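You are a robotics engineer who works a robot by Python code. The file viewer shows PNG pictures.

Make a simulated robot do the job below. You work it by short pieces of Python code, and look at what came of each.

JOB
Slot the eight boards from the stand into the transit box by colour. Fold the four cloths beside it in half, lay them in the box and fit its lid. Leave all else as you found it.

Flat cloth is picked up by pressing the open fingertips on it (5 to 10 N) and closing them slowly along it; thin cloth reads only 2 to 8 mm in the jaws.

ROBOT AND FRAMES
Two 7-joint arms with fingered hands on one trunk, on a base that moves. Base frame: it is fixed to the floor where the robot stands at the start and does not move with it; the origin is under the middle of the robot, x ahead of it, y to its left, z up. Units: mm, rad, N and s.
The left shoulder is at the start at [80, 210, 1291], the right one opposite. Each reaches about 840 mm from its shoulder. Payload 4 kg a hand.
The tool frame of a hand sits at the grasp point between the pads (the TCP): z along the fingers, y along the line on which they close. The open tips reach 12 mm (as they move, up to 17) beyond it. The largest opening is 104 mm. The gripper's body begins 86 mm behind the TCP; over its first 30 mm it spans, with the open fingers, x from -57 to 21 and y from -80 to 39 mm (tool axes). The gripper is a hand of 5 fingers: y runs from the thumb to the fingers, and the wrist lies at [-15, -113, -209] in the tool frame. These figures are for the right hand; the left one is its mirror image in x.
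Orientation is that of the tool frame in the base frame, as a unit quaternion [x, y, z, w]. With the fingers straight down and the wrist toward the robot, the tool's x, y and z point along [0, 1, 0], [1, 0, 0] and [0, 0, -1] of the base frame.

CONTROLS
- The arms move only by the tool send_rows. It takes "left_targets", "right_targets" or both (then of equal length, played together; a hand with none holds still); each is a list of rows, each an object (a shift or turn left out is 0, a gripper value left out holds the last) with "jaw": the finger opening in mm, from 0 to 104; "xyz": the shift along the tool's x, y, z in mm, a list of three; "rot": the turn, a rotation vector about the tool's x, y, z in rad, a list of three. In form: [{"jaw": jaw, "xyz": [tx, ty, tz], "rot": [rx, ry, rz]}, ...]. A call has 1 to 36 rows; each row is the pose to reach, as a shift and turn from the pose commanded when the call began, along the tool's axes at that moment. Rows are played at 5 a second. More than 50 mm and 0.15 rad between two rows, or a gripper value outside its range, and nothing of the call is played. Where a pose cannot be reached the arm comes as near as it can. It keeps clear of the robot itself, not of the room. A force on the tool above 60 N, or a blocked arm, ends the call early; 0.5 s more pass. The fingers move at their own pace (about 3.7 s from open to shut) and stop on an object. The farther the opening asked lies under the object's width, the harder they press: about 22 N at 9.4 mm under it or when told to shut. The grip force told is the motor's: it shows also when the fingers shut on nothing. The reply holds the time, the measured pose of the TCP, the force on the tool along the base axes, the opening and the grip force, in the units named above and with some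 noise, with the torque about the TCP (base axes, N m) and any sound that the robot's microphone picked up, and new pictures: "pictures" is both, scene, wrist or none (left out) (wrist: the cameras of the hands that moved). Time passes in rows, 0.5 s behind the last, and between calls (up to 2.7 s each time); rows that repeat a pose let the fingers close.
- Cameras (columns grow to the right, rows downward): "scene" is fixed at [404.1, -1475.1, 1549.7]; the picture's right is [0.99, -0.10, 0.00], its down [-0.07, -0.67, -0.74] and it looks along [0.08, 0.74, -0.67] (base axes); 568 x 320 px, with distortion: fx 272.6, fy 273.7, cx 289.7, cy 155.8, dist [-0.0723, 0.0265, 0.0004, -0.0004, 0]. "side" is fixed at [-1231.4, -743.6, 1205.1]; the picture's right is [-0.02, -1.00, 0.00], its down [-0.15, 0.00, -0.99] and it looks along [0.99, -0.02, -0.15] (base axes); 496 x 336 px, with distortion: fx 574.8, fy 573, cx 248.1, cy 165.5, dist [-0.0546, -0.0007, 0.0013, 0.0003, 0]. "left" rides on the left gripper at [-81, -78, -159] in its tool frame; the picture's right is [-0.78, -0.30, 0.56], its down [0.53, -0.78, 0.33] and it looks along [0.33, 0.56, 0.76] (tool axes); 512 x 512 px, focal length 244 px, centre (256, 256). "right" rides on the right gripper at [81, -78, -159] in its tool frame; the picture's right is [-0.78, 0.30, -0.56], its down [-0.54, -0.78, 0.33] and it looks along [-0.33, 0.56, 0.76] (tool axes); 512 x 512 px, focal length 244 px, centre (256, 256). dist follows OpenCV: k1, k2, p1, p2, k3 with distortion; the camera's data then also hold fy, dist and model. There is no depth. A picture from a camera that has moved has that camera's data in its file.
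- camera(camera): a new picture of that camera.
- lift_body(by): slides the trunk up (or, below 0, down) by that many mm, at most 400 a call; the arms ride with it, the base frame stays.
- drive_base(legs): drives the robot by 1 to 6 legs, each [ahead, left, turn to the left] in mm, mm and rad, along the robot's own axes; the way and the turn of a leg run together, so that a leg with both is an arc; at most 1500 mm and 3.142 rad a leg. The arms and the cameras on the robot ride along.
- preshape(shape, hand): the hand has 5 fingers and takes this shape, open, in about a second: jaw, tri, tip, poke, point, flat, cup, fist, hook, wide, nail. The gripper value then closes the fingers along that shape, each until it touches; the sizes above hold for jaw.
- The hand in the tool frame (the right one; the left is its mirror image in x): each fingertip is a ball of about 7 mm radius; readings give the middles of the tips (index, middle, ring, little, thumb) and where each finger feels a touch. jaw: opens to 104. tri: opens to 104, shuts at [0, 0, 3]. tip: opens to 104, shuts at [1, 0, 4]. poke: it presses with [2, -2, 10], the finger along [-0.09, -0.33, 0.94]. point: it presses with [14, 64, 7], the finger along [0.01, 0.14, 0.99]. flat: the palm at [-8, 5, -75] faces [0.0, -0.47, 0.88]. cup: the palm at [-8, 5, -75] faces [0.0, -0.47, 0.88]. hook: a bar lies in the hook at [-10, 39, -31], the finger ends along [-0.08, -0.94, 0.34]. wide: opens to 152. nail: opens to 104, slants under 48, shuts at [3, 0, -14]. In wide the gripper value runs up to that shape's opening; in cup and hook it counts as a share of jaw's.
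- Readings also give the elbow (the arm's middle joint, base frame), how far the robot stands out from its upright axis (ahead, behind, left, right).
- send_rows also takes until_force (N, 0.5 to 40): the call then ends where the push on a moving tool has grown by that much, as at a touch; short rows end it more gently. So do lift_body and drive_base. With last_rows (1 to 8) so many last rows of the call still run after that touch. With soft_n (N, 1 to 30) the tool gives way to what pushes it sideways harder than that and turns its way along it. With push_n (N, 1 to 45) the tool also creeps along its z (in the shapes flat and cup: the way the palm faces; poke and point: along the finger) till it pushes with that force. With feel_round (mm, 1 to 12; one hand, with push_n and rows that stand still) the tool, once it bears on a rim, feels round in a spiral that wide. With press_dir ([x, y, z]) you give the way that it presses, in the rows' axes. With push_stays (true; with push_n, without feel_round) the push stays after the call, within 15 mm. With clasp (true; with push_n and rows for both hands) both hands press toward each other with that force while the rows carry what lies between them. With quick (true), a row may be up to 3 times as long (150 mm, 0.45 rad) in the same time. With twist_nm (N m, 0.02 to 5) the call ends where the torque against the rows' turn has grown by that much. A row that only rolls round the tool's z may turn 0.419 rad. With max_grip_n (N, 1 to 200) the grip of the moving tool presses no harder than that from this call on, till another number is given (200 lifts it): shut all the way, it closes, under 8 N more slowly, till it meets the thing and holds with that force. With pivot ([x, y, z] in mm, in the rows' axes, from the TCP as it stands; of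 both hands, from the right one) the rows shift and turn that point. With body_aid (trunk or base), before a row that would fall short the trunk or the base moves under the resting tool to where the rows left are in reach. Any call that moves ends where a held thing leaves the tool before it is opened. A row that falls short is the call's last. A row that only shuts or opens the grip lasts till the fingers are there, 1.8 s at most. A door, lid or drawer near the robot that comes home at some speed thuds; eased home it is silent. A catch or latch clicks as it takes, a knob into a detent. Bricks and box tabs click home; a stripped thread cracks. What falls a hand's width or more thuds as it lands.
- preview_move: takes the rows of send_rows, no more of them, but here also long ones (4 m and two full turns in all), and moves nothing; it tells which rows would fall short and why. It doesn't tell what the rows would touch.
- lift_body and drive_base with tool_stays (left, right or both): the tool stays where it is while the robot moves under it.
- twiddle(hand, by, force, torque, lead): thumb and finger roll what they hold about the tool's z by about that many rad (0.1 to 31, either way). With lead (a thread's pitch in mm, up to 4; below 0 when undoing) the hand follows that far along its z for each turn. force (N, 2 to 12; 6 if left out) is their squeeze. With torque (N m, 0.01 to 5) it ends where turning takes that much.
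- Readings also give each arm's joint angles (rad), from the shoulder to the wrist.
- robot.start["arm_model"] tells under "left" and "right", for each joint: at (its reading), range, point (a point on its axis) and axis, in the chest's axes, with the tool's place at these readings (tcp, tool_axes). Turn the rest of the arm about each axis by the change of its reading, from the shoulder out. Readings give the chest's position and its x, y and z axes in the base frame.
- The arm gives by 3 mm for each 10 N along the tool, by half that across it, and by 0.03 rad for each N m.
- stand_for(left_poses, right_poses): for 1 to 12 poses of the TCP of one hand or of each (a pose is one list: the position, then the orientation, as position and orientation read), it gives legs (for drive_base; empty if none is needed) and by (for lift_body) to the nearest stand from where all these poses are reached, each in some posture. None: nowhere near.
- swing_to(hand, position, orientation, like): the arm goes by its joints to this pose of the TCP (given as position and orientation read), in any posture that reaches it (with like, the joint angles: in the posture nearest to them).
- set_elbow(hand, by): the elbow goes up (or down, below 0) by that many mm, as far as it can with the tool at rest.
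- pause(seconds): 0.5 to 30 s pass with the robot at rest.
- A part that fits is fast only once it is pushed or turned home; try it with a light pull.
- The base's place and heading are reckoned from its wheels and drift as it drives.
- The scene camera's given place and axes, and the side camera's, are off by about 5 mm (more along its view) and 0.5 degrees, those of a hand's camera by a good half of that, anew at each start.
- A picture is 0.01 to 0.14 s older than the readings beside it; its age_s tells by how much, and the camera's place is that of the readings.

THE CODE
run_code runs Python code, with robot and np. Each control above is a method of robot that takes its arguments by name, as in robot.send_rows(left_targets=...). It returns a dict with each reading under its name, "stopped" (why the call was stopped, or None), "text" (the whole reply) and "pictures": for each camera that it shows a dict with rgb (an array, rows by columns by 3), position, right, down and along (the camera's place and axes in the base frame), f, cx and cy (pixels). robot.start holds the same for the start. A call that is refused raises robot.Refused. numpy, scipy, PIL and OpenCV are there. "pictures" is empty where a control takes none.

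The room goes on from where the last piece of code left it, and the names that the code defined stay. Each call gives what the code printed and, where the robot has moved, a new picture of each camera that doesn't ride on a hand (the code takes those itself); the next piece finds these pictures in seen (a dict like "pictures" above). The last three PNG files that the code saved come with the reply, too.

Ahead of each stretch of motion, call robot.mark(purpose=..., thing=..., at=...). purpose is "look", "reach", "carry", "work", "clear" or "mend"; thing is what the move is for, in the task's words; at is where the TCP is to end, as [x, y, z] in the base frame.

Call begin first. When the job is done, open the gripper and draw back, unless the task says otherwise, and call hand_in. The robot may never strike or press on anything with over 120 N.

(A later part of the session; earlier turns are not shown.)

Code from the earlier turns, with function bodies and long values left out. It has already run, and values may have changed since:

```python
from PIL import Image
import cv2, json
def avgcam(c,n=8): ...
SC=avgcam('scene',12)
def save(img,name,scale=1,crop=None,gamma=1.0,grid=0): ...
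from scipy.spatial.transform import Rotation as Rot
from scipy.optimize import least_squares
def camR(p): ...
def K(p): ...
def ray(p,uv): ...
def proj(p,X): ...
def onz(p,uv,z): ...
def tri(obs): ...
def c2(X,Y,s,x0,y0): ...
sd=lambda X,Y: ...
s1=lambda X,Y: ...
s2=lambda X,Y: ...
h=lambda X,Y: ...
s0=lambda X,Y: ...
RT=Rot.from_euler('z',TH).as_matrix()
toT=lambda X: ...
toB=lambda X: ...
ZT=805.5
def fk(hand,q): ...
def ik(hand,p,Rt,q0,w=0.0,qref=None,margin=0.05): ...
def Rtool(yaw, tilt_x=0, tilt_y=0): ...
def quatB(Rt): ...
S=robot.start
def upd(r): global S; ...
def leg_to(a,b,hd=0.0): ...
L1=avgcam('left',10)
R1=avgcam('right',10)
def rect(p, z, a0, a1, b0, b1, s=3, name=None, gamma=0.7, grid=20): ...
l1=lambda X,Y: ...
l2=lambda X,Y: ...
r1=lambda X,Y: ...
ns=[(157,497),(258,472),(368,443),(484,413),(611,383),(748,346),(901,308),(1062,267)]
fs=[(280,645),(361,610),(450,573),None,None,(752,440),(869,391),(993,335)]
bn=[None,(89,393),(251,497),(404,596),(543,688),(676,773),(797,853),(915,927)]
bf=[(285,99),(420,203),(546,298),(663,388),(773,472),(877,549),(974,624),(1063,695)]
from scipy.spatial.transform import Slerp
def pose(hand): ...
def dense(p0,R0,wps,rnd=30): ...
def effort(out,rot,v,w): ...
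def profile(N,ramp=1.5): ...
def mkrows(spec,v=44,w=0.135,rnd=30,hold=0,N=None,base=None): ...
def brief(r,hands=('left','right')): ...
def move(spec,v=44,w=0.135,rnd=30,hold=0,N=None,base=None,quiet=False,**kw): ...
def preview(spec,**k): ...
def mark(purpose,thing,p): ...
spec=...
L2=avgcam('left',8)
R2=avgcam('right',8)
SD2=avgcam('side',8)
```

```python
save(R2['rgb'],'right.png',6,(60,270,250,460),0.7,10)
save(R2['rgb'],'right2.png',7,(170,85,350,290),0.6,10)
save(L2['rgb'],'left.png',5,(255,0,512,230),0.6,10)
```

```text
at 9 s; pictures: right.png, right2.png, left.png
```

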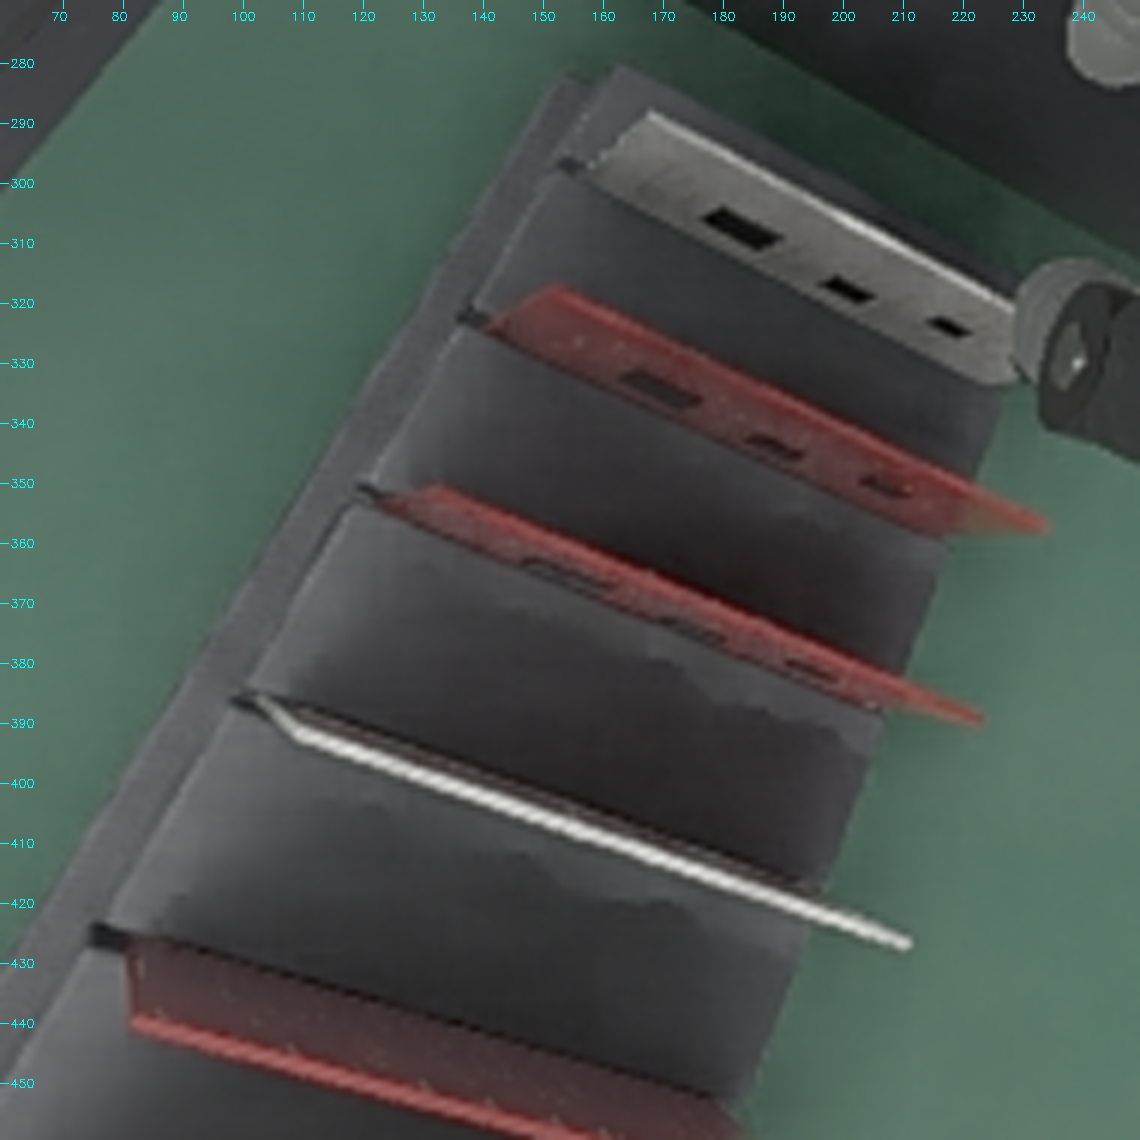

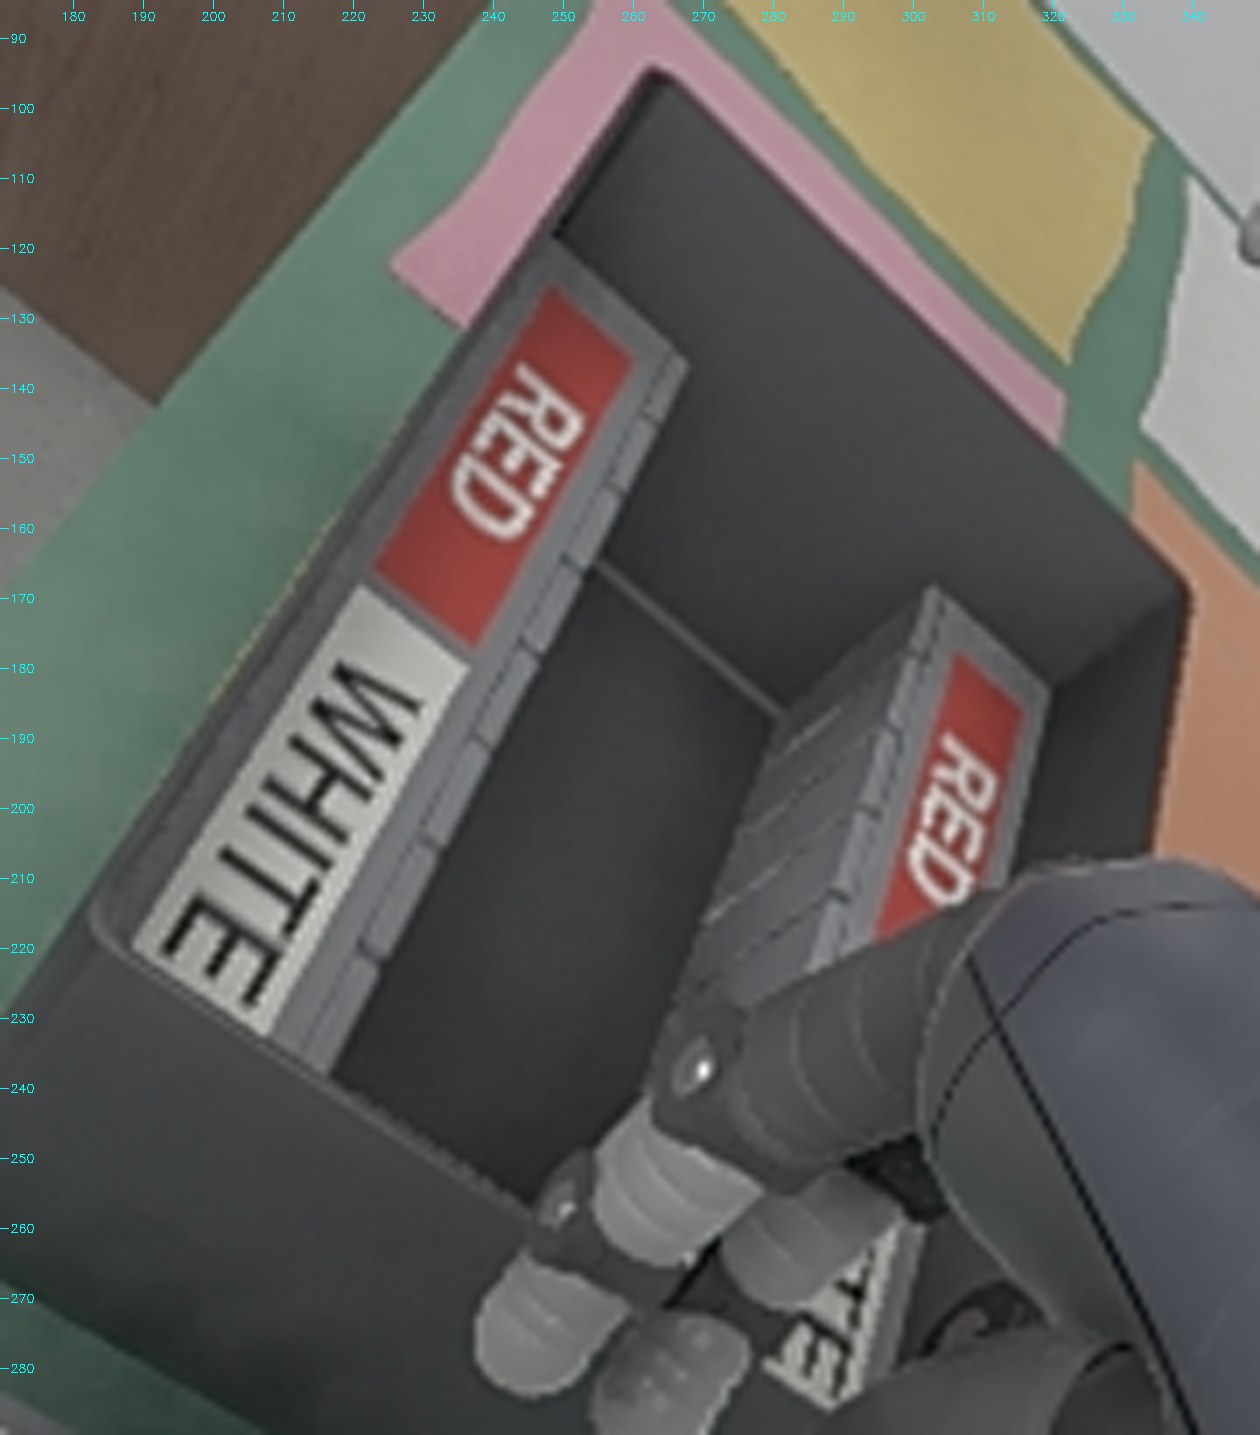

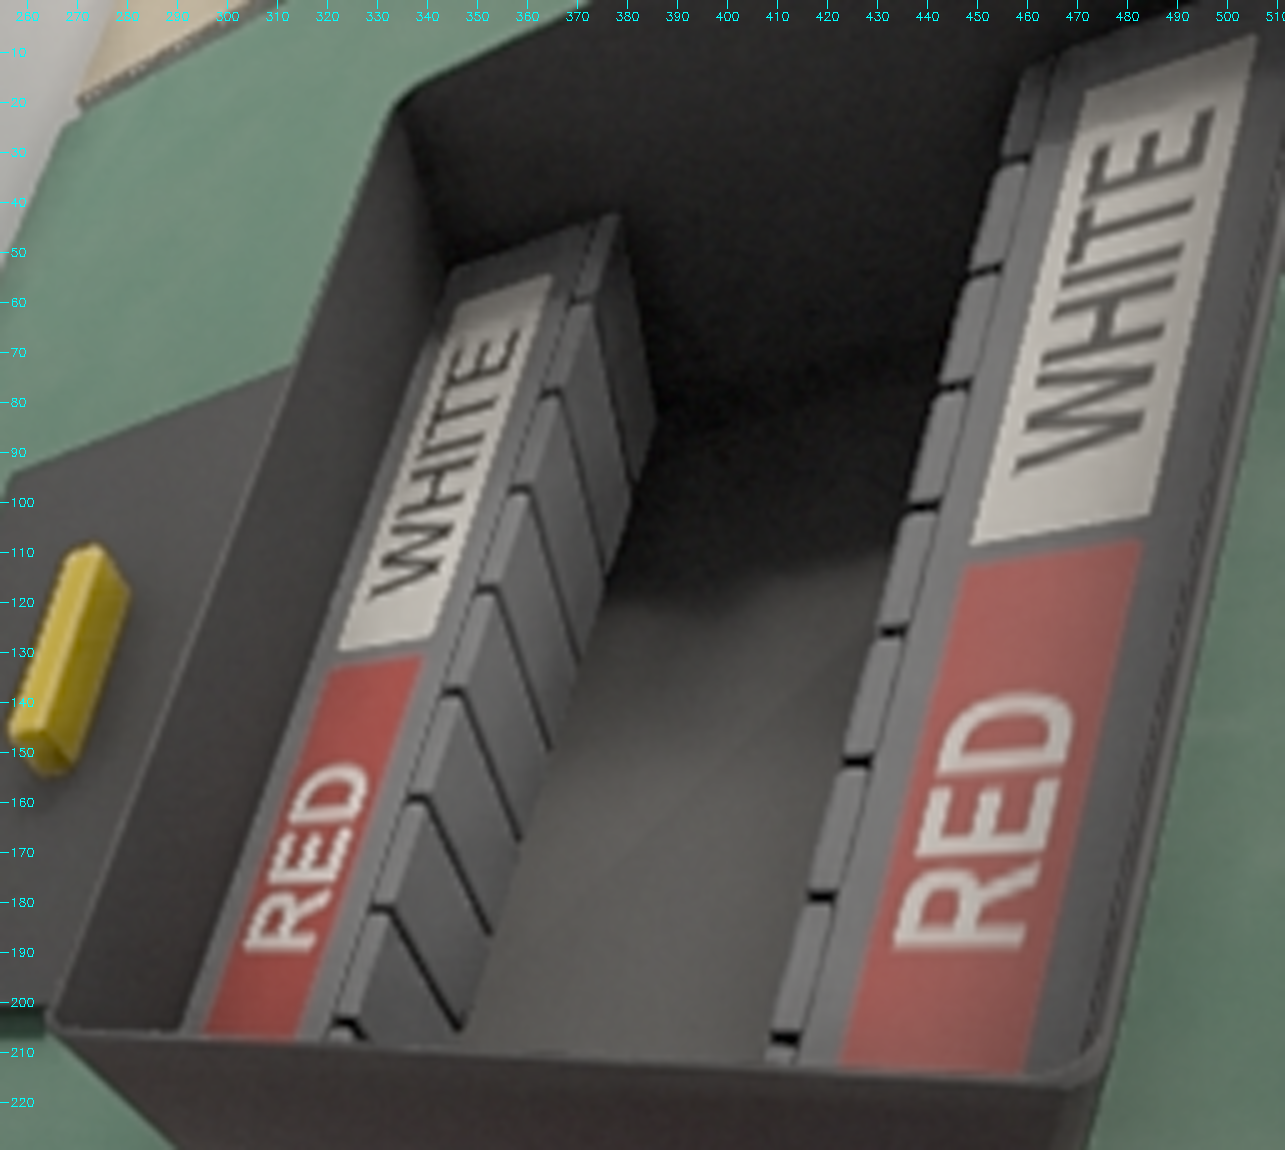

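```python
r2a=lambda X,Y:c2(X,Y,6,60,270); r2b=lambda X,Y:c2(X,Y,7,170,85); l2b=lambda X,Y:c2(X,Y,5,255,0)
VIEWS={'L1':('left',L1),'R1':('right',R1),'L2':('left',L2),'R2':('right',R2)}
OBS=[] # view, key, uv
def ob(v,k,uv): OBS.append((v,k,uv))
for i,x in enumerate(ns): ob('L1',('slot',-1,i),l1(*x))
for i,x in enumerate(fs):
    if x: ob('L1',('slot',1,i),l2(*x))
for i,x in enumerate([(799,1040),(834,896),(871,762),(906,631),(939,505),(970,384),(1001,268),(1030,157)]): ob('L2',('slot',-1,i),l2b(*x))
for i,x in enumerate([(333,1023),(371,908),(408,798),(443,692),(477,589),(509,489),(541,393),(571,299)]): ob('L2',('slot',1,i),l2b(*x))
for i,x in {4:(521,646),5:(473,738),6:(420,840),7:None}.items(): pass
# label corners: side, in/out, position index 0..3 (red left, red right, white left, white right)
for k,x in {(-1,'i',0):(125,552),(-1,'i',1):(551,453),(-1,'i',2):(570,444),(-1,'i',3):(1171,304),(-1,'o',3):(1284,511)}.items(): ob('L1',('lab',)+k,l1(*x))
for k,x in {(1,'i',0):(241,627),(1,'o',0):(224,533),(1,'i',3):(1023,277),(1,'o',3):(963,168)}.items(): ob('L1',('lab',)+k,l2(*x))
for k,x in {(-1,'i',1):(965,564),(-1,'i',2):(970,546),(-1,'o',1):(1143,539),(-1,'o',2):(1149,514),(-1,'o',3):(1257,33),(-1,'i',3):(1086,92),(1,'i',1):(424,655),(1,'i',2):(431,636),(1,'o',1):(329,670),(1,'o',2):(337,652),(1,'i',3):(553,274),(1,'o',3):(456,299)}.items(): ob('L2',('lab',)+k,l2b(*x))
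for k,x in {(-1,'i',0):(636,361),(-1,'o',0):(551,286),(-1,'i',1):(474,651),(-1,'o',1):(371,568),(-1,'i',2):(470,667),(-1,'o',2):(360,584),(1,'i',0):(957,650),(1,'o',0):(1026,713)}.items(): ob('R2',('lab',)+k,r2b(*x))
for i,x in enumerate(bn[:6]):
    if x: ob('R1',('brd',-1,i),r1(*x))
for i,x in enumerate(bf): ob('R1',('brd',1,i),r1(*x))
ob('R1',('brd',-1,6),r1(*bn[6]))
for i,x in enumerate([(649,115),(553,290),(434,490),(296,735),(132,1022)]): ob('R2',('brd',-1,i),r2a(*x))
for i,x in {1:(1048,526),2:(983,719),3:(911,945)}.items(): ob('R2',('brd',1,i),r2a(*x))
ob('L1',('brd',1,0),h(892,659)); ob('L1',('brd',1,1),h(966,630))
def camfix(p,e,e2=np.zeros(6)):
    q=dict(p); Rc=camR(p); e=np.array(e)+e2
    q['position']=np.array(p['position'])+Rc.T@e[:3]
    R2_=Rot.from_rotvec(e[3:]).as_matrix()@Rc
    q['right'],q['down'],q['along']=R2_
    return q
def pj(p,XT):
    c=(toB(np.atleast_2d(XT))-np.array(p['position']))@camR(p).T
    return np.stack([p['f']*c[:,0]/c[:,2]+p['cx']-0.5,p['f']*c[:,1]/c[:,2]+p['cy']-0.5],1)
G0=dict(a0=731,b0=-485,yaw=0,zt=876,pitch=33,hw=51,li=59,lo=86,lg=2.5,le=130,bz=881.5,bw=100,ba=715,bb=-687,bp=33,byaw=0)
def model(G,k):
    if k[0] in('slot','lab'):
        if k[0]=='slot': x,y=k[1]*G['hw'],(3.5-k[2])*G['pitch']
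        else: x,y=k[1]*(G['li'] if k[2]=='i' else G['lo']),[G['le'],G['lg'],-G['lg'],-G['le']][k[3]]
        c,s=np.cos(G['yaw']),np.sin(G['yaw'])
        return np.array([G['a0']+c*x-s*y,G['b0']+s*x+c*y,G['zt']])
    if k[0]=='brd':
        x,y=k[1]*G['bw']/2,-k[2]*G['bp']; c,s=np.cos(G['byaw']),np.sin(G['byaw'])
        return np.array([G['ba']+c*x-s*y,G['bb']+s*x+c*y,G['bz']])
def BA():
    ks=list(G0); vs=list(VIEWS); n=len(ks)
    def unp(x): return dict(zip(ks,x[:n])),{'left':x[n:n+6],'right':x[n+6:n+12]},{v:x[n+12+6*i:n+18+6*i] for i,v in enumerate(vs)}
    def f(x):
        G,E,E2=unp(x); C={v:camfix(VIEWS[v][1],E[VIEWS[v][0]],E2[v]) for v in vs}
        r=[(pj(C[v],model(G,k))[0]-uv)/(0.3 if k[0]!='brd' else 0.5) for v,k,uv in OBS]
        pr=[E[h_]/np.array([2,2,2.5,.005,.005,.005]) for h_ in E]+[E2[v]/np.array([.5,.5,.5,.001,.001,.001]) for v in vs]
        return np.concatenate(r+pr)
    s=least_squares(f,np.r_[[G0[k] for k in ks],np.zeros(12+6*len(vs))],x_scale='jac')
    G,E,E2=unp(s.x); sd_=np.sqrt(np.diag(np.linalg.inv(s.jac.T@s.jac)))
    print({k:(round(G[k],4),round(sd_[i],3)) for i,k in enumerate(ks)}); 
    for h_ in E: print(h_,E[h_][:3],np.degrees(E[h_][3:]))
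    rr=s.fun[:2*len(OBS)].reshape(-1,2); print('rms',rr.std(),[(OBS[i][:2],rr[i].round(1).tolist()) for i in np.where(np.abs(rr).max(1)>2.2)[0]])
    return G,E,E2
G,E,E2=BA()
```

```text
{'a0': (np.float64(732.9227), np.float64(0.902)), 'b0': (np.float64(-484.5229), np.float64(0.673)), 'yaw': (np.float64(0.0047), np.float64(0.002)), 'zt': (np.float64(873.7483), np.float64(1.739)), 'pitch': (np.float64(33.0183), np.float64(0.07)), 'hw': (np.float64(50.6778), np.float64(0.114)), 'li': (np.float64(59.1122), np.float64(0.135)), 'lo': (np.float64(87.1308), np.float64(0.183)), 'lg': (np.float64(2.7891), np.float64(0.118)), 'le': (np.float64(129.2977), np.float64(0.28)), 'bz': (np.float64(877.82), np.float64(1.949)), 'bw': (np.float64(99.6386), np.float64(0.446)), 'ba': (np.float64(716.9076), np.float64(0.955)), 'bb': (np.float64(-688.0548), np.float64(0.608)), 'bp': (np.float64(32.9692), np.float64(0.141)), 'byaw': (np.float64(0.0076), np.float64(0.002))}
left [-1.17  0.41  1.17] [-0.25 -0.18  0.06]
right [2.32 0.86 1.97] [-0.08  0.08  0.26]
rms 0.9265716057942256 [(('L1', ('slot', -1, 7)), [2.8, -0.6]), (('L1', ('slot', 1, 6)), [-3.2, 0.1]), (('L1', ('slot', 1, 7)), [-3.0, 1.4]), (('L2', ('slot', -1, 7)), [-1.1, -2.3]), (('L2', ('lab', -1, 'i', 1)), [1.3, 2.7]), (('L2', ('lab', 1, 'o', 3)), [1.4, 3.5])]
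at 9 s; pictures: none, as the robot has not moved
```

```python
np.set_printoptions(precision=2)
RB=Rtool(90.4)
mark('reach','first white board',(716.9,-688,874))
r=move({'right':[((716.9,-688.5,915),RB,15),((716.9,-688,874),RB,15)]},v=30,rnd=15)
R3=avgcam('right',8);SD3=avgcam('side',8)
save(R3['rgb'],'right.png',4,(100,180,380,420),0.7,20)
save(SD3['rgb'],'side.png',8,(260,130,380,230),0.7,20)
print(S['right_fingertips'])
```

```text
t=10.3 stopped=None
 right p=[ 716.7 -688.5  873.6] y=[-0.016, 1.0, -0.003] z=[-0.005, -0.003, -1.0] F=[1.  2.  0.5] gap=15.1 grip=0.1
   right joints allow a turn about the tool's z of: [3.142, -2.269]
[[9.4, 13.6, 3.5], [-9.1, 14.2, 4.4], [-25.2, -7.3, -55.4], [-36.1, -9.1, -61.9], [0.4, -14.9, 3.3]]
at 10 s; pictures: scene, side, right.png, side.png
```

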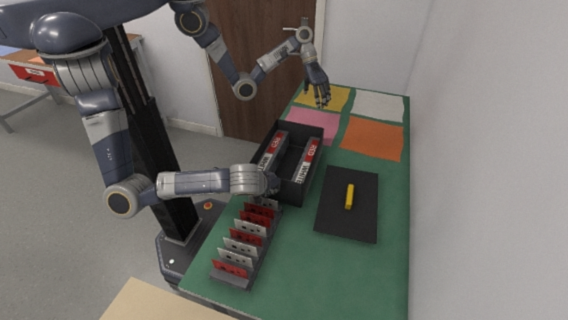

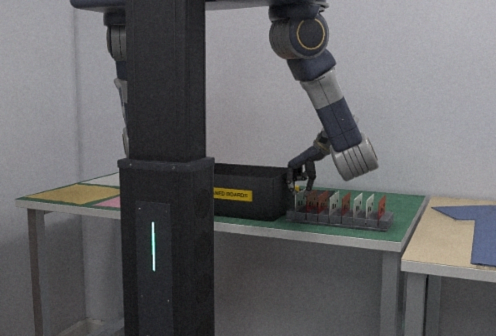

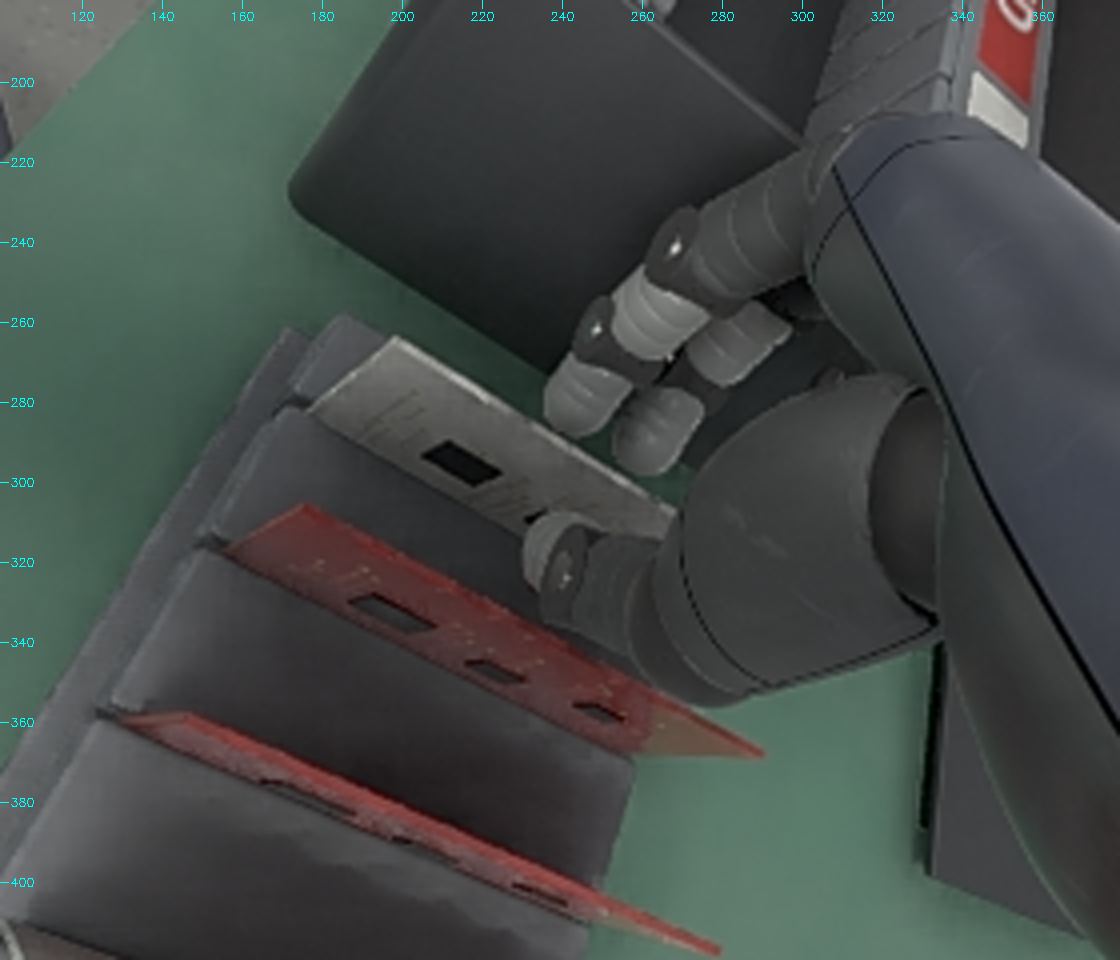

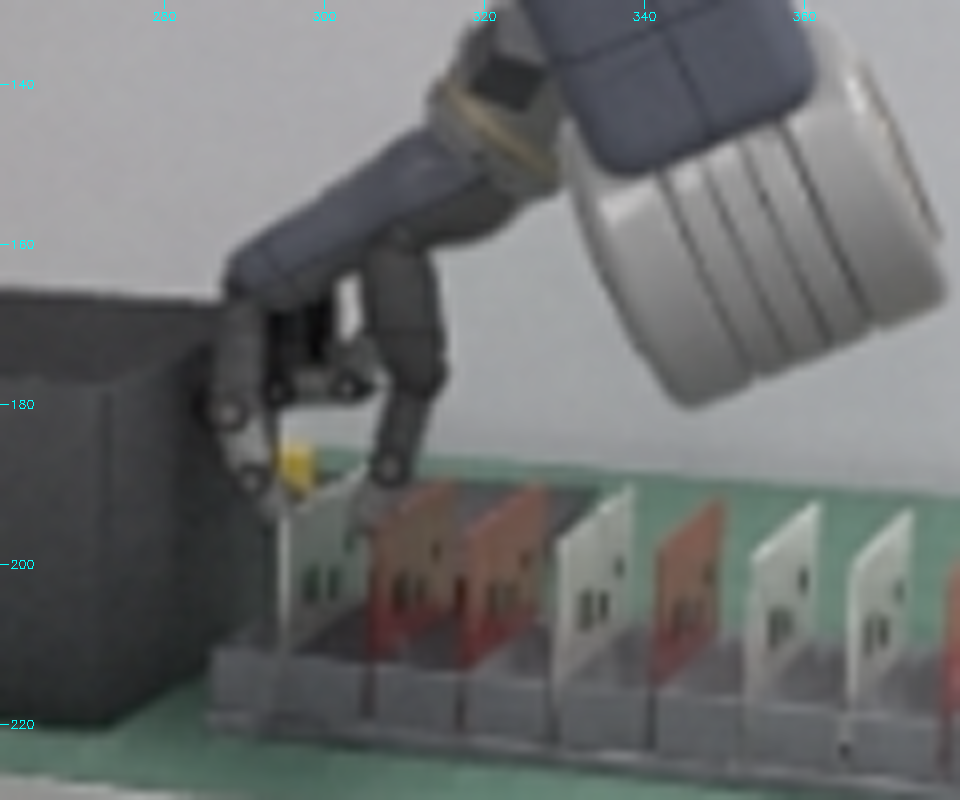

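```python
def cur(hand,jaw=None):
    p,Rm=pose(hand); return (p,Rm,jaw)
def grip(hand,jaw,n=1,**kw):
    r=upd(robot.send_rows(**{hand+'_targets':[{'jaw':jaw}]*n},**kw)); brief(r,[hand]); return r
r=grip('right',0,2)
print(S['right_fingertips']); print(r['text'])
R4=avgcam('right',8)
save(R4['rgb'],'right.png',6,(140,230,320,380),0.7,20)
```

```text
t=11.6 stopped=None
 right p=[ 717.  -688.4  873.2] y=[-0.014, 1.0, -0.003] z=[-0.005, -0.003, -1.0] F=[1.  2.5 0.5] gap=0.0 grip=22.1
   right_touch: [[11.4, 1.1, 4.3], [-7.8, 0.8, 3.1], -, -, [1.0, -1.2, 2.7]] | right joints allow a turn about the tool's z of: [3.142, -2.269]
[[10.8, 5.2, 3.3], [-7.7, 4.8, 3.9], [-24.4, -6.3, -57.7], [-35.9, -8.3, -63.6], [1.5, -5.8, 3.4]]
t: 11.6
left_position: [593.8, -513.3, 975.0]
left_orientation: [0.983, 0.185, 0.0, 0.001]
left_contact_force: [0.6, 0.0, 0.6]
left_mean force: [0.56, 0.12, 0.59]
left_torque: [0.15, 0.09, -0.03]
left_finger_gap: 103.7
left_grasp_force: 0.0
left_shape: jaw
left_fingertips: [[-5.6, 57.7, 2.7], [11.1, 59.1, 3.9], [28.5, 59.6, -0.1], [43.3, 57.2, -18.4], [1.6, -59.2, 1.8]]
left_joint angles: [0.482, 0.557, 0.188, 1.515, 0.579, -1.909, -1.203]
left_elbow: [320.0, -476.0, 1026.0]
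right_position: [375.0, -920.5, 873.2]
right_orientation: [0.201, 0.98, -0.001, -0.003]
right_contact_force: [1.9, 1.9, 0.5]
right_mean force: [1.47, 1.53, 0.67]
right_torque: [-0.02, 0.1, 0.22]
right_finger_gap: 0.0
right_grasp_force: 22.1
right_shape: tri
right_fingertips: [[10.8, 5.2, 3.3], [-7.7, 4.8, 3.9], [-24.4, -6.3, -57.7], [-35.9, -8.3, -63.6], [1.5, -5.8, 3.4]]
right_touch: [[11.4, 1.1, 4.3], [-7.8, 0.8, 3.1], -, -, [1.0, -1.2, 2.7]]
right_joint angles: [0.775, 0.51, -1.058, 1.456, 1.056, -1.515, -1.257]
right_elbow: [49.0, -1003.0, 1024.9]
right joints allow a turn about the tool's z of: [3.142, -2.269]
trunk travel left (down, up): [-666.0, 174.0]
robot x, y, heading: [21.0, -645.1, -0.401]
stands out: [560.0, 270.0, 500.0, 390.0]
chest position: [24.9, -645.8, 1291.3]
chest axes: [[0.9192, -0.3937, -0.0025], [0.3937, 0.9192, -0.0003], [0.0024, -0.0007, 1.0]]
at 12 s; pictures: scene, side, right.png
```

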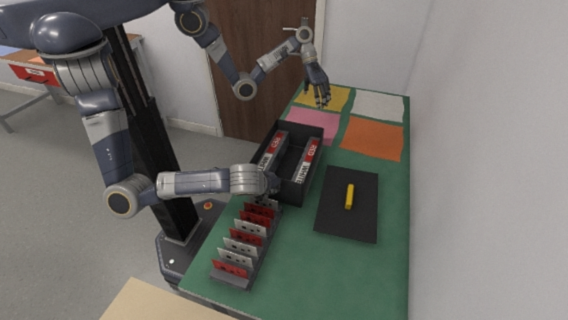

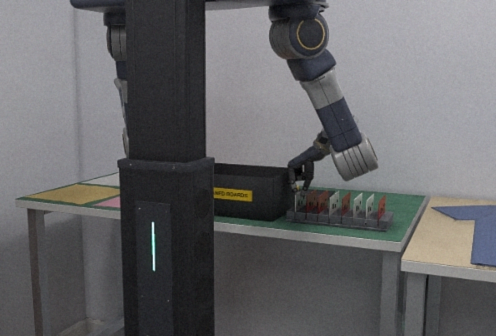

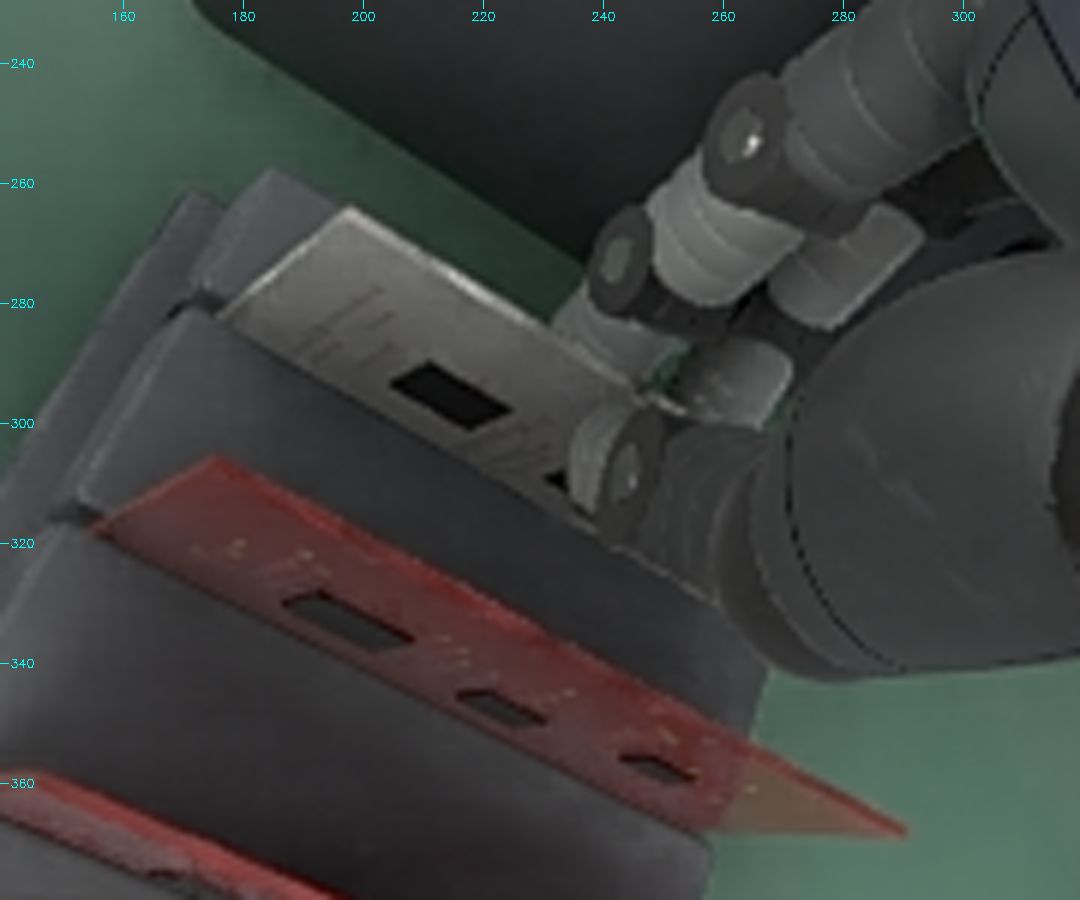

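```python
def slot(i,side=0):
    x,y=side*G['hw'],(3.5-i)*G['pitch']; c,s=np.cos(G['yaw']),np.sin(G['yaw'])
    return np.array([G['a0']+c*x-s*y,G['b0']+s*x+c*y,G['zt']])
RS=Rtool(90.3)
p,_=pose('right'); t=slot(4)
mark('carry','white board',(t[0],t[1],871))
r=move({'right':[((p[0],p[1],925),RB),((p[0],p[1]-3,1018),RB),((t[0],t[1],1018),RS),((t[0],t[1],954),RS)]},rnd=[5,28,40,0],pictures=None) if False else move({'right':[((p[0],p[1],925),RB),((p[0],p[1]-3,1018),RB),((t[0],t[1],1018),RS),((t[0],t[1],954),RS)]},rnd=[5,28,40,0],v=38)
print(S['right_fingertips'])
R5=avgcam('right',10);L5=avgcam('left',10)
save(R5['rgb'],'right.png',6,(140,220,320,380),0.6,20)
save(L5['rgb'],'left.png',5,(255,0,512,230),0.6,10)
```

```text
t=14.5 stopped=None
 right p=[ 732.3 -500.4  953.8] y=[-0.006, 1.0, -0.001] z=[0.004, -0.001, -1.0] F=[ 0.3  1.6 -1.2] gap=0.0 grip=22.1
   right_touch: [[7.9, 0.4, 4.0], [-12.9, 0.8, 3.3], -, -, [-2.8, -0.8, 3.1]] | right joints allow a turn about the tool's z of: [2.269, -2.269]
[[7.8, 5.0, 4.2], [-13.6, 5.7, 3.1], [-25.8, -5.7, -65.3], [-36.6, -5.5, -70.3], [-1.4, -4.9, 3.4]]
at 14 s; pictures: scene, side, right.png, left.png
```

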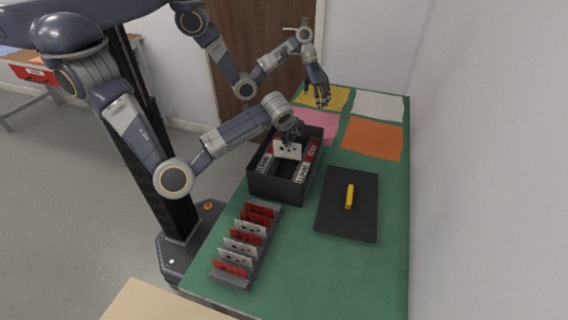

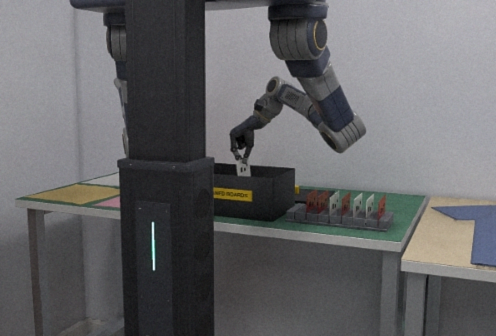

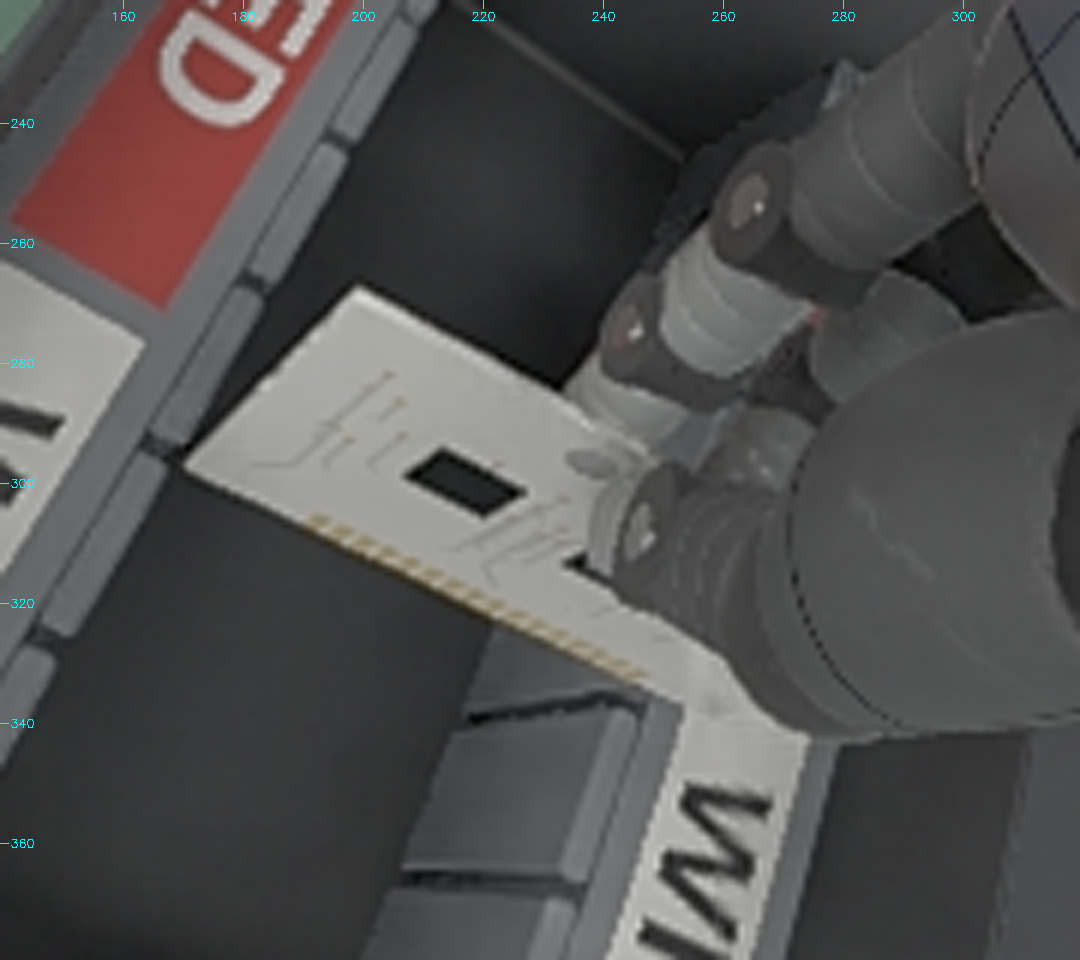

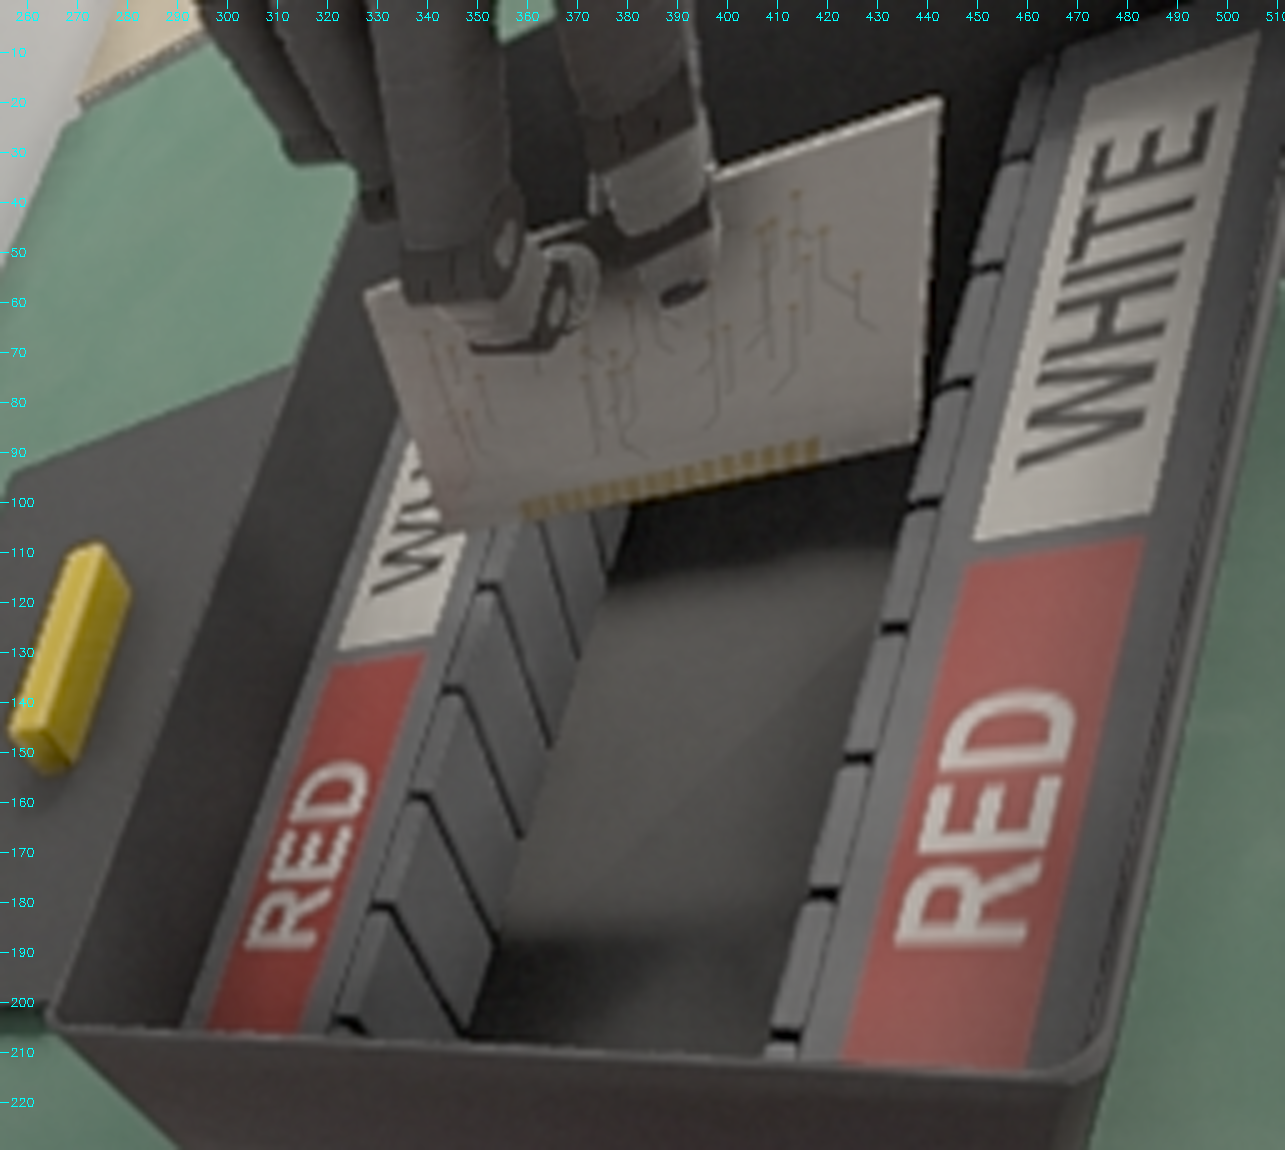

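```python
from scipy.ndimage import map_coordinates, gaussian_filter
def boxpt(x,y,z=0):
    c,s=np.cos(G['yaw']),np.sin(G['yaw']); return np.array([G['a0']+c*x-s*y,G['b0']+s*x+c*y,G['zt']+z])
def samp(img,uv):
    return np.stack([map_coordinates(img[...,k],[uv[...,1],uv[...,0]],order=3,mode='nearest',prefilter=False) for k in range(3)],-1)
def prep(p):
    from scipy.ndimage import spline_filter
    a=np.asarray(p['rgb'],float); return np.stack([spline_filter(a[...,k]) for k in range(3)],-1)
def findedge(img,cam,A,B,n,rng,mask=None,kind='edge',thr=5,t0=0.08,t1=0.92):
    t=np.linspace(t0,t1,n)[:,None]; X=A+(B-A)*t; uv=pj(cam,X); d=pj(cam,X+(B-A)*0.01)-uv; d/=np.linalg.norm(d,axis=1)[:,None]
    nn=np.stack([-d[:,1],d[:,0]],1); s=np.arange(-rng-1,rng+1.01,0.1); out=[]
    for i in range(n):
        if not(3<uv[i,0]<508 and 3<uv[i,1]<508): continue
        if mask is not None and mask[int(uv[i,1]),int(uv[i,0])]: continue
        P=uv[i]+s[:,None]*nn[i]
        pr=(samp(img,P)+samp(img,P+0.7*d[i])+samp(img,P-0.7*d[i]))/3
        if kind=='edge': g=np.linalg.norm(pr[10:]-pr[:-10],axis=1); ss=s[5:-5]
        else:
            gr=pr.mean(1); g=(np.minimum(gr[:-36],gr[36:])-gr[18:-18])*0.5+((gr[:-36]+gr[36:])/2-gr[18:-18])*0.5; ss=s[18:-18]
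        k=np.argmax(g*np.exp(-0.5*(ss/(1.3*rng))**2)); 
        while 0<k<len(g)-1 and max(g[k-1],g[k+1])>g[k]: k+=1 if g[k+1]>g[k-1] else -1
        if g[k]<thr or k in(0,len(g)-1): continue
        out.append((t[i,0],uv[i]+ss[k]*nn[i],nn[i]))
    return out
def polymask(polys):
    m=np.zeros((512,512),np.uint8)
    for q in polys: cv2.fillPoly(m,[np.array(q).round().astype(np.int32)],1)
    return m
RHAND=[(228,284),(236,268),(256,240),(296,220),(306,206),(345,203),(512,300),(512,512),(395,512),(385,425),(325,345),(280,347),(262,341),(254,329),(234,318),(233,298)]
LHAND=[(0,310),(165,205),(200,207),(260,235),(255,258),(215,272),(305,375),(305,403),(270,403),(170,350),(110,512),(0,512)]
def boxedges():
    Ls=[]
    for sd_ in(-1,1):
        for y0,y1 in((G['le'],G['lg']),(-G['lg'],-G['le'])):
            c=[boxpt(sd_*G['li'],y0),boxpt(sd_*G['li'],y1),boxpt(sd_*G['lo'],y1),boxpt(sd_*G['lo'],y0)]
            Ls+=[(c[0],c[1],14,'edge'),(c[1],c[2],6,'edge'),(c[2],c[3],14,'edge'),(c[3],c[0],6,'edge')]
    return Ls
BW,BH,BT=100.,70.,1.6
def bcorner(x,sx,sy,sz,dims=None):
    # x: centre of the bottom edge + rotation vector, table frame
    w,hh=dims if dims is not None else (BW,BH)
    return x[:3]+Rot.from_rotvec(x[3:6]).apply([sx*w/2,sy*BT/2,sz*hh])
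BED={'right':[((-1,-1,0),(1,-1,0),24),((-1,1,0),(-1,1,1),14),((-1,1,1),(1,1,1),24)],
     'left':[((-1,1,0),(1,1,0),24),((-1,-1,0),(-1,-1,1),14),((-1,-1,1),(1,-1,1),24),((1,1,0),(1,1,1),14)]}
def hull(uv): return cv2.convexHull(np.array(uv,np.float32))[:,0]
def toolpts(hand,X):
    p,Rm=pose(hand); return p+np.array(X)@Rm.T
def masks(hd,cam,x,filled=()):
    base=[RHAND] if hd=='right' else [LHAND,hull(pj(cam,toolpts('right',[[sx,sy,sz] for sx in(-26,20) for sy,sz in((0,14),(18,12),(44,-30),(-20,12),(44,-60),(-20,-60))]))),hull(pj(cam,toolpts('right',[[sx,sy,sz] for sx in(-58,24) for sy in(-50,44) for sz in(-28,-110)])))]
    m1=polymask(base)
    ex=[hull(pj(cam,[bcorner(x,a*1.06,0,c) for a in(-1,1) for c in(-0.05,1.04)]))] if x is not None else []
    for i in filled: ex.append(hull(pj(cam,[boxpt(a*53,(3.5-i)*G['pitch']+b_,c) for a in(-1,1) for b_ in(-2,2) for c in(0,7)])))
    m2=polymask(base+ex)
    rim=hull(pj(cam,[boxpt(a*89,b_*141,55) for a in(-1,1) for b_ in(-1,1)])); 
    m2[polymask([rim])==0]=1
    return m1,m2
def regcam(hd,p,x=None,filled=(),verbose=False):
    c0=camfix(p,E[hd]); img=prep(p); e=np.zeros(6); _,m=masks(hd,c0,x,filled)
    for rng in(2.5,1.5):
        cam=camfix(c0,e); X=[];U=[];Nn=[]
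        for A,B,n,kind in boxedges():
            for t,uv,nn in findedge(img,cam,A,B,n,rng,m,kind,thr=12): X.append(A+(B-A)*t);U.append(uv);Nn.append(nn)
        X,U,Nn=map(np.array,(X,U,Nn))
        f=lambda e:np.r_[((pj(camfix(c0,e),X)-U)*Nn).sum(1)/0.3,e/np.array([.7,.7,.7,.002,.002,.002])]
        s=least_squares(f,e,loss='soft_l1',x_scale=[1,1,1,.003,.003,.003]); e=s.x
    if verbose: print(hd,'cam',len(X),e[:3],np.degrees(e[3:]),'med res px %.2f'%(np.median(np.abs(s.fun[:-6]))*0.3))
    return camfix(c0,e),img
def fitboard(pics,x0,filled=(),free=False,verbose=True,rngs=(4,2.5,1.5,1.2),use=('left','right')):
    C={hd:regcam(hd,pics[hd],x0,filled,verbose) for hd in use}; x=np.r_[x0,BW,BH]
    for rng in rngs:
        D=[]
        for hd,(cam,img) in C.items():
            m,_=masks(hd,cam,None)
            if x[2]<G['zt']+60:
                rim=hull(pj(cam,[boxpt(a*89,b_*141,55) for a in(-1,1) for b_ in(-1,1)]))
            for a,b,n in BED[hd]:
                F=findedge(img,cam,bcorner(x,*a,x[6:]),bcorner(x,*b,x[6:]),n,rng,m,thr=8)
                if F: D.append((hd,a,b,np.array([q[0] for q in F])[:,None],np.array([q[1] for q in F]),np.array([q[2] for q in F])))
        def f(x):
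            r=[]
            for hd,a,b,t,U,Nn in D:
                A,B=bcorner(x,*a,x[6:]),bcorner(x,*b,x[6:]); r.append(((pj(C[hd][0],A+(B-A)*t)-U)*Nn).sum(1)/0.3)
            return np.concatenate(r+[(x[:6]-x0)/np.array([3,3,3,.05,.05,.05]),(x[6:]-[BW,BH])/(3 if free else 0.01)])
        s=least_squares(f,x,loss='cauchy',x_scale=[1,1,1,.01,.01,.01,1,1]); x=s.x
    if verbose:
        i=0;o=[]
        for hd,a,b,t,U,Nn in D: o.append('%s%d:%.2f'%(hd[0],len(t),np.median(s.fun[i:i+len(t)])*0.3)); i+=len(t)
        print('edges',o,'dims',x[6:])
    return x,C,D
def show(pics,x,C,D,name='fit.png'):
    ims=[]
    for hd in C:
        cam=C[hd][0]; cs=pj(cam,[bcorner(x,a,0,c,x[6:]) for a in(-1,1) for c in(0,1)]); c=cs.mean(0); s=5
        x0,y0=int(np.clip(c[0]-75,0,362)),int(np.clip(c[1]-65,0,362))
        a=255*(np.clip(pics[hd]['rgb'][y0:y0+150,x0:x0+150],0,255)/255)**0.6
        a=np.clip(cv2.resize(a.astype(np.float32),None,fx=s,fy=s,interpolation=cv2.INTER_CUBIC),0,255).astype(np.uint8).copy()
        T_=lambda uv:(int((uv[0]-x0+.5)*s),int((uv[1]-y0+.5)*s))
        for h_,aa,bb,t,U,Nn in D:
            if h_==hd:
                for u in U: cv2.circle(a,T_(u),1,(0,255,0),-1)
        for aa,bb,n in BED[hd]:
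            for q in(aa,bb): cv2.circle(a,T_(pj(cam,bcorner(x,*q,x[6:]))[0]),3,(0,255,255),1)
        for i in range(8):
            for sd_ in(-1,1): cv2.circle(a,T_(pj(cam,slot(i,sd_))[0]),2,(255,255,0),-1)
        ims.append(a)
    Image.fromarray(np.hstack(ims)).save(name)
def report(x,i):
    for sd_ in(-1,1): print(' corner',sd_,'minus slot',bcorner(x,sd_,0,0,x[6:])-boxpt(sd_*50,(3.5-i)*G['pitch']))
    print(' board rot deg',np.degrees(x[3:6]))
    p,Rm=pose('right'); print(' in tool',Rm.T@(x[:3]-p))
pics={'left':L5,'right':R5}
x,C,D=fitboard(pics,np.array([735.5,-501,888,0,0,0.]),free=True); report(x,4); show(pics,x,C,D)
```

```text
left cam 110 [1.8  0.47 0.12] [-0.13  0.19  0.  ] med res px 0.11
right cam 114 [-0.39 -0.78 -0.03] [ 0.03 -0.08 -0.19] med res px 0.13
edges ['l19:0.01', 'l14:-0.21', 'l5:0.01', 'l13:0.01', 'r24:0.01', 'r14:-0.20', 'r5:-0.01'] dims [100.26  70.24]
 corner -1 minus slot [ 4.3  -4.77 12.46]
 corner 1 minus slot [ 4.36 -1.04 17.23]
 board rot deg [-4.12 -2.81  2.3 ]
 in tool [-4.69 -3.5  65.23]
at 14 s; pictures: fit.png
```

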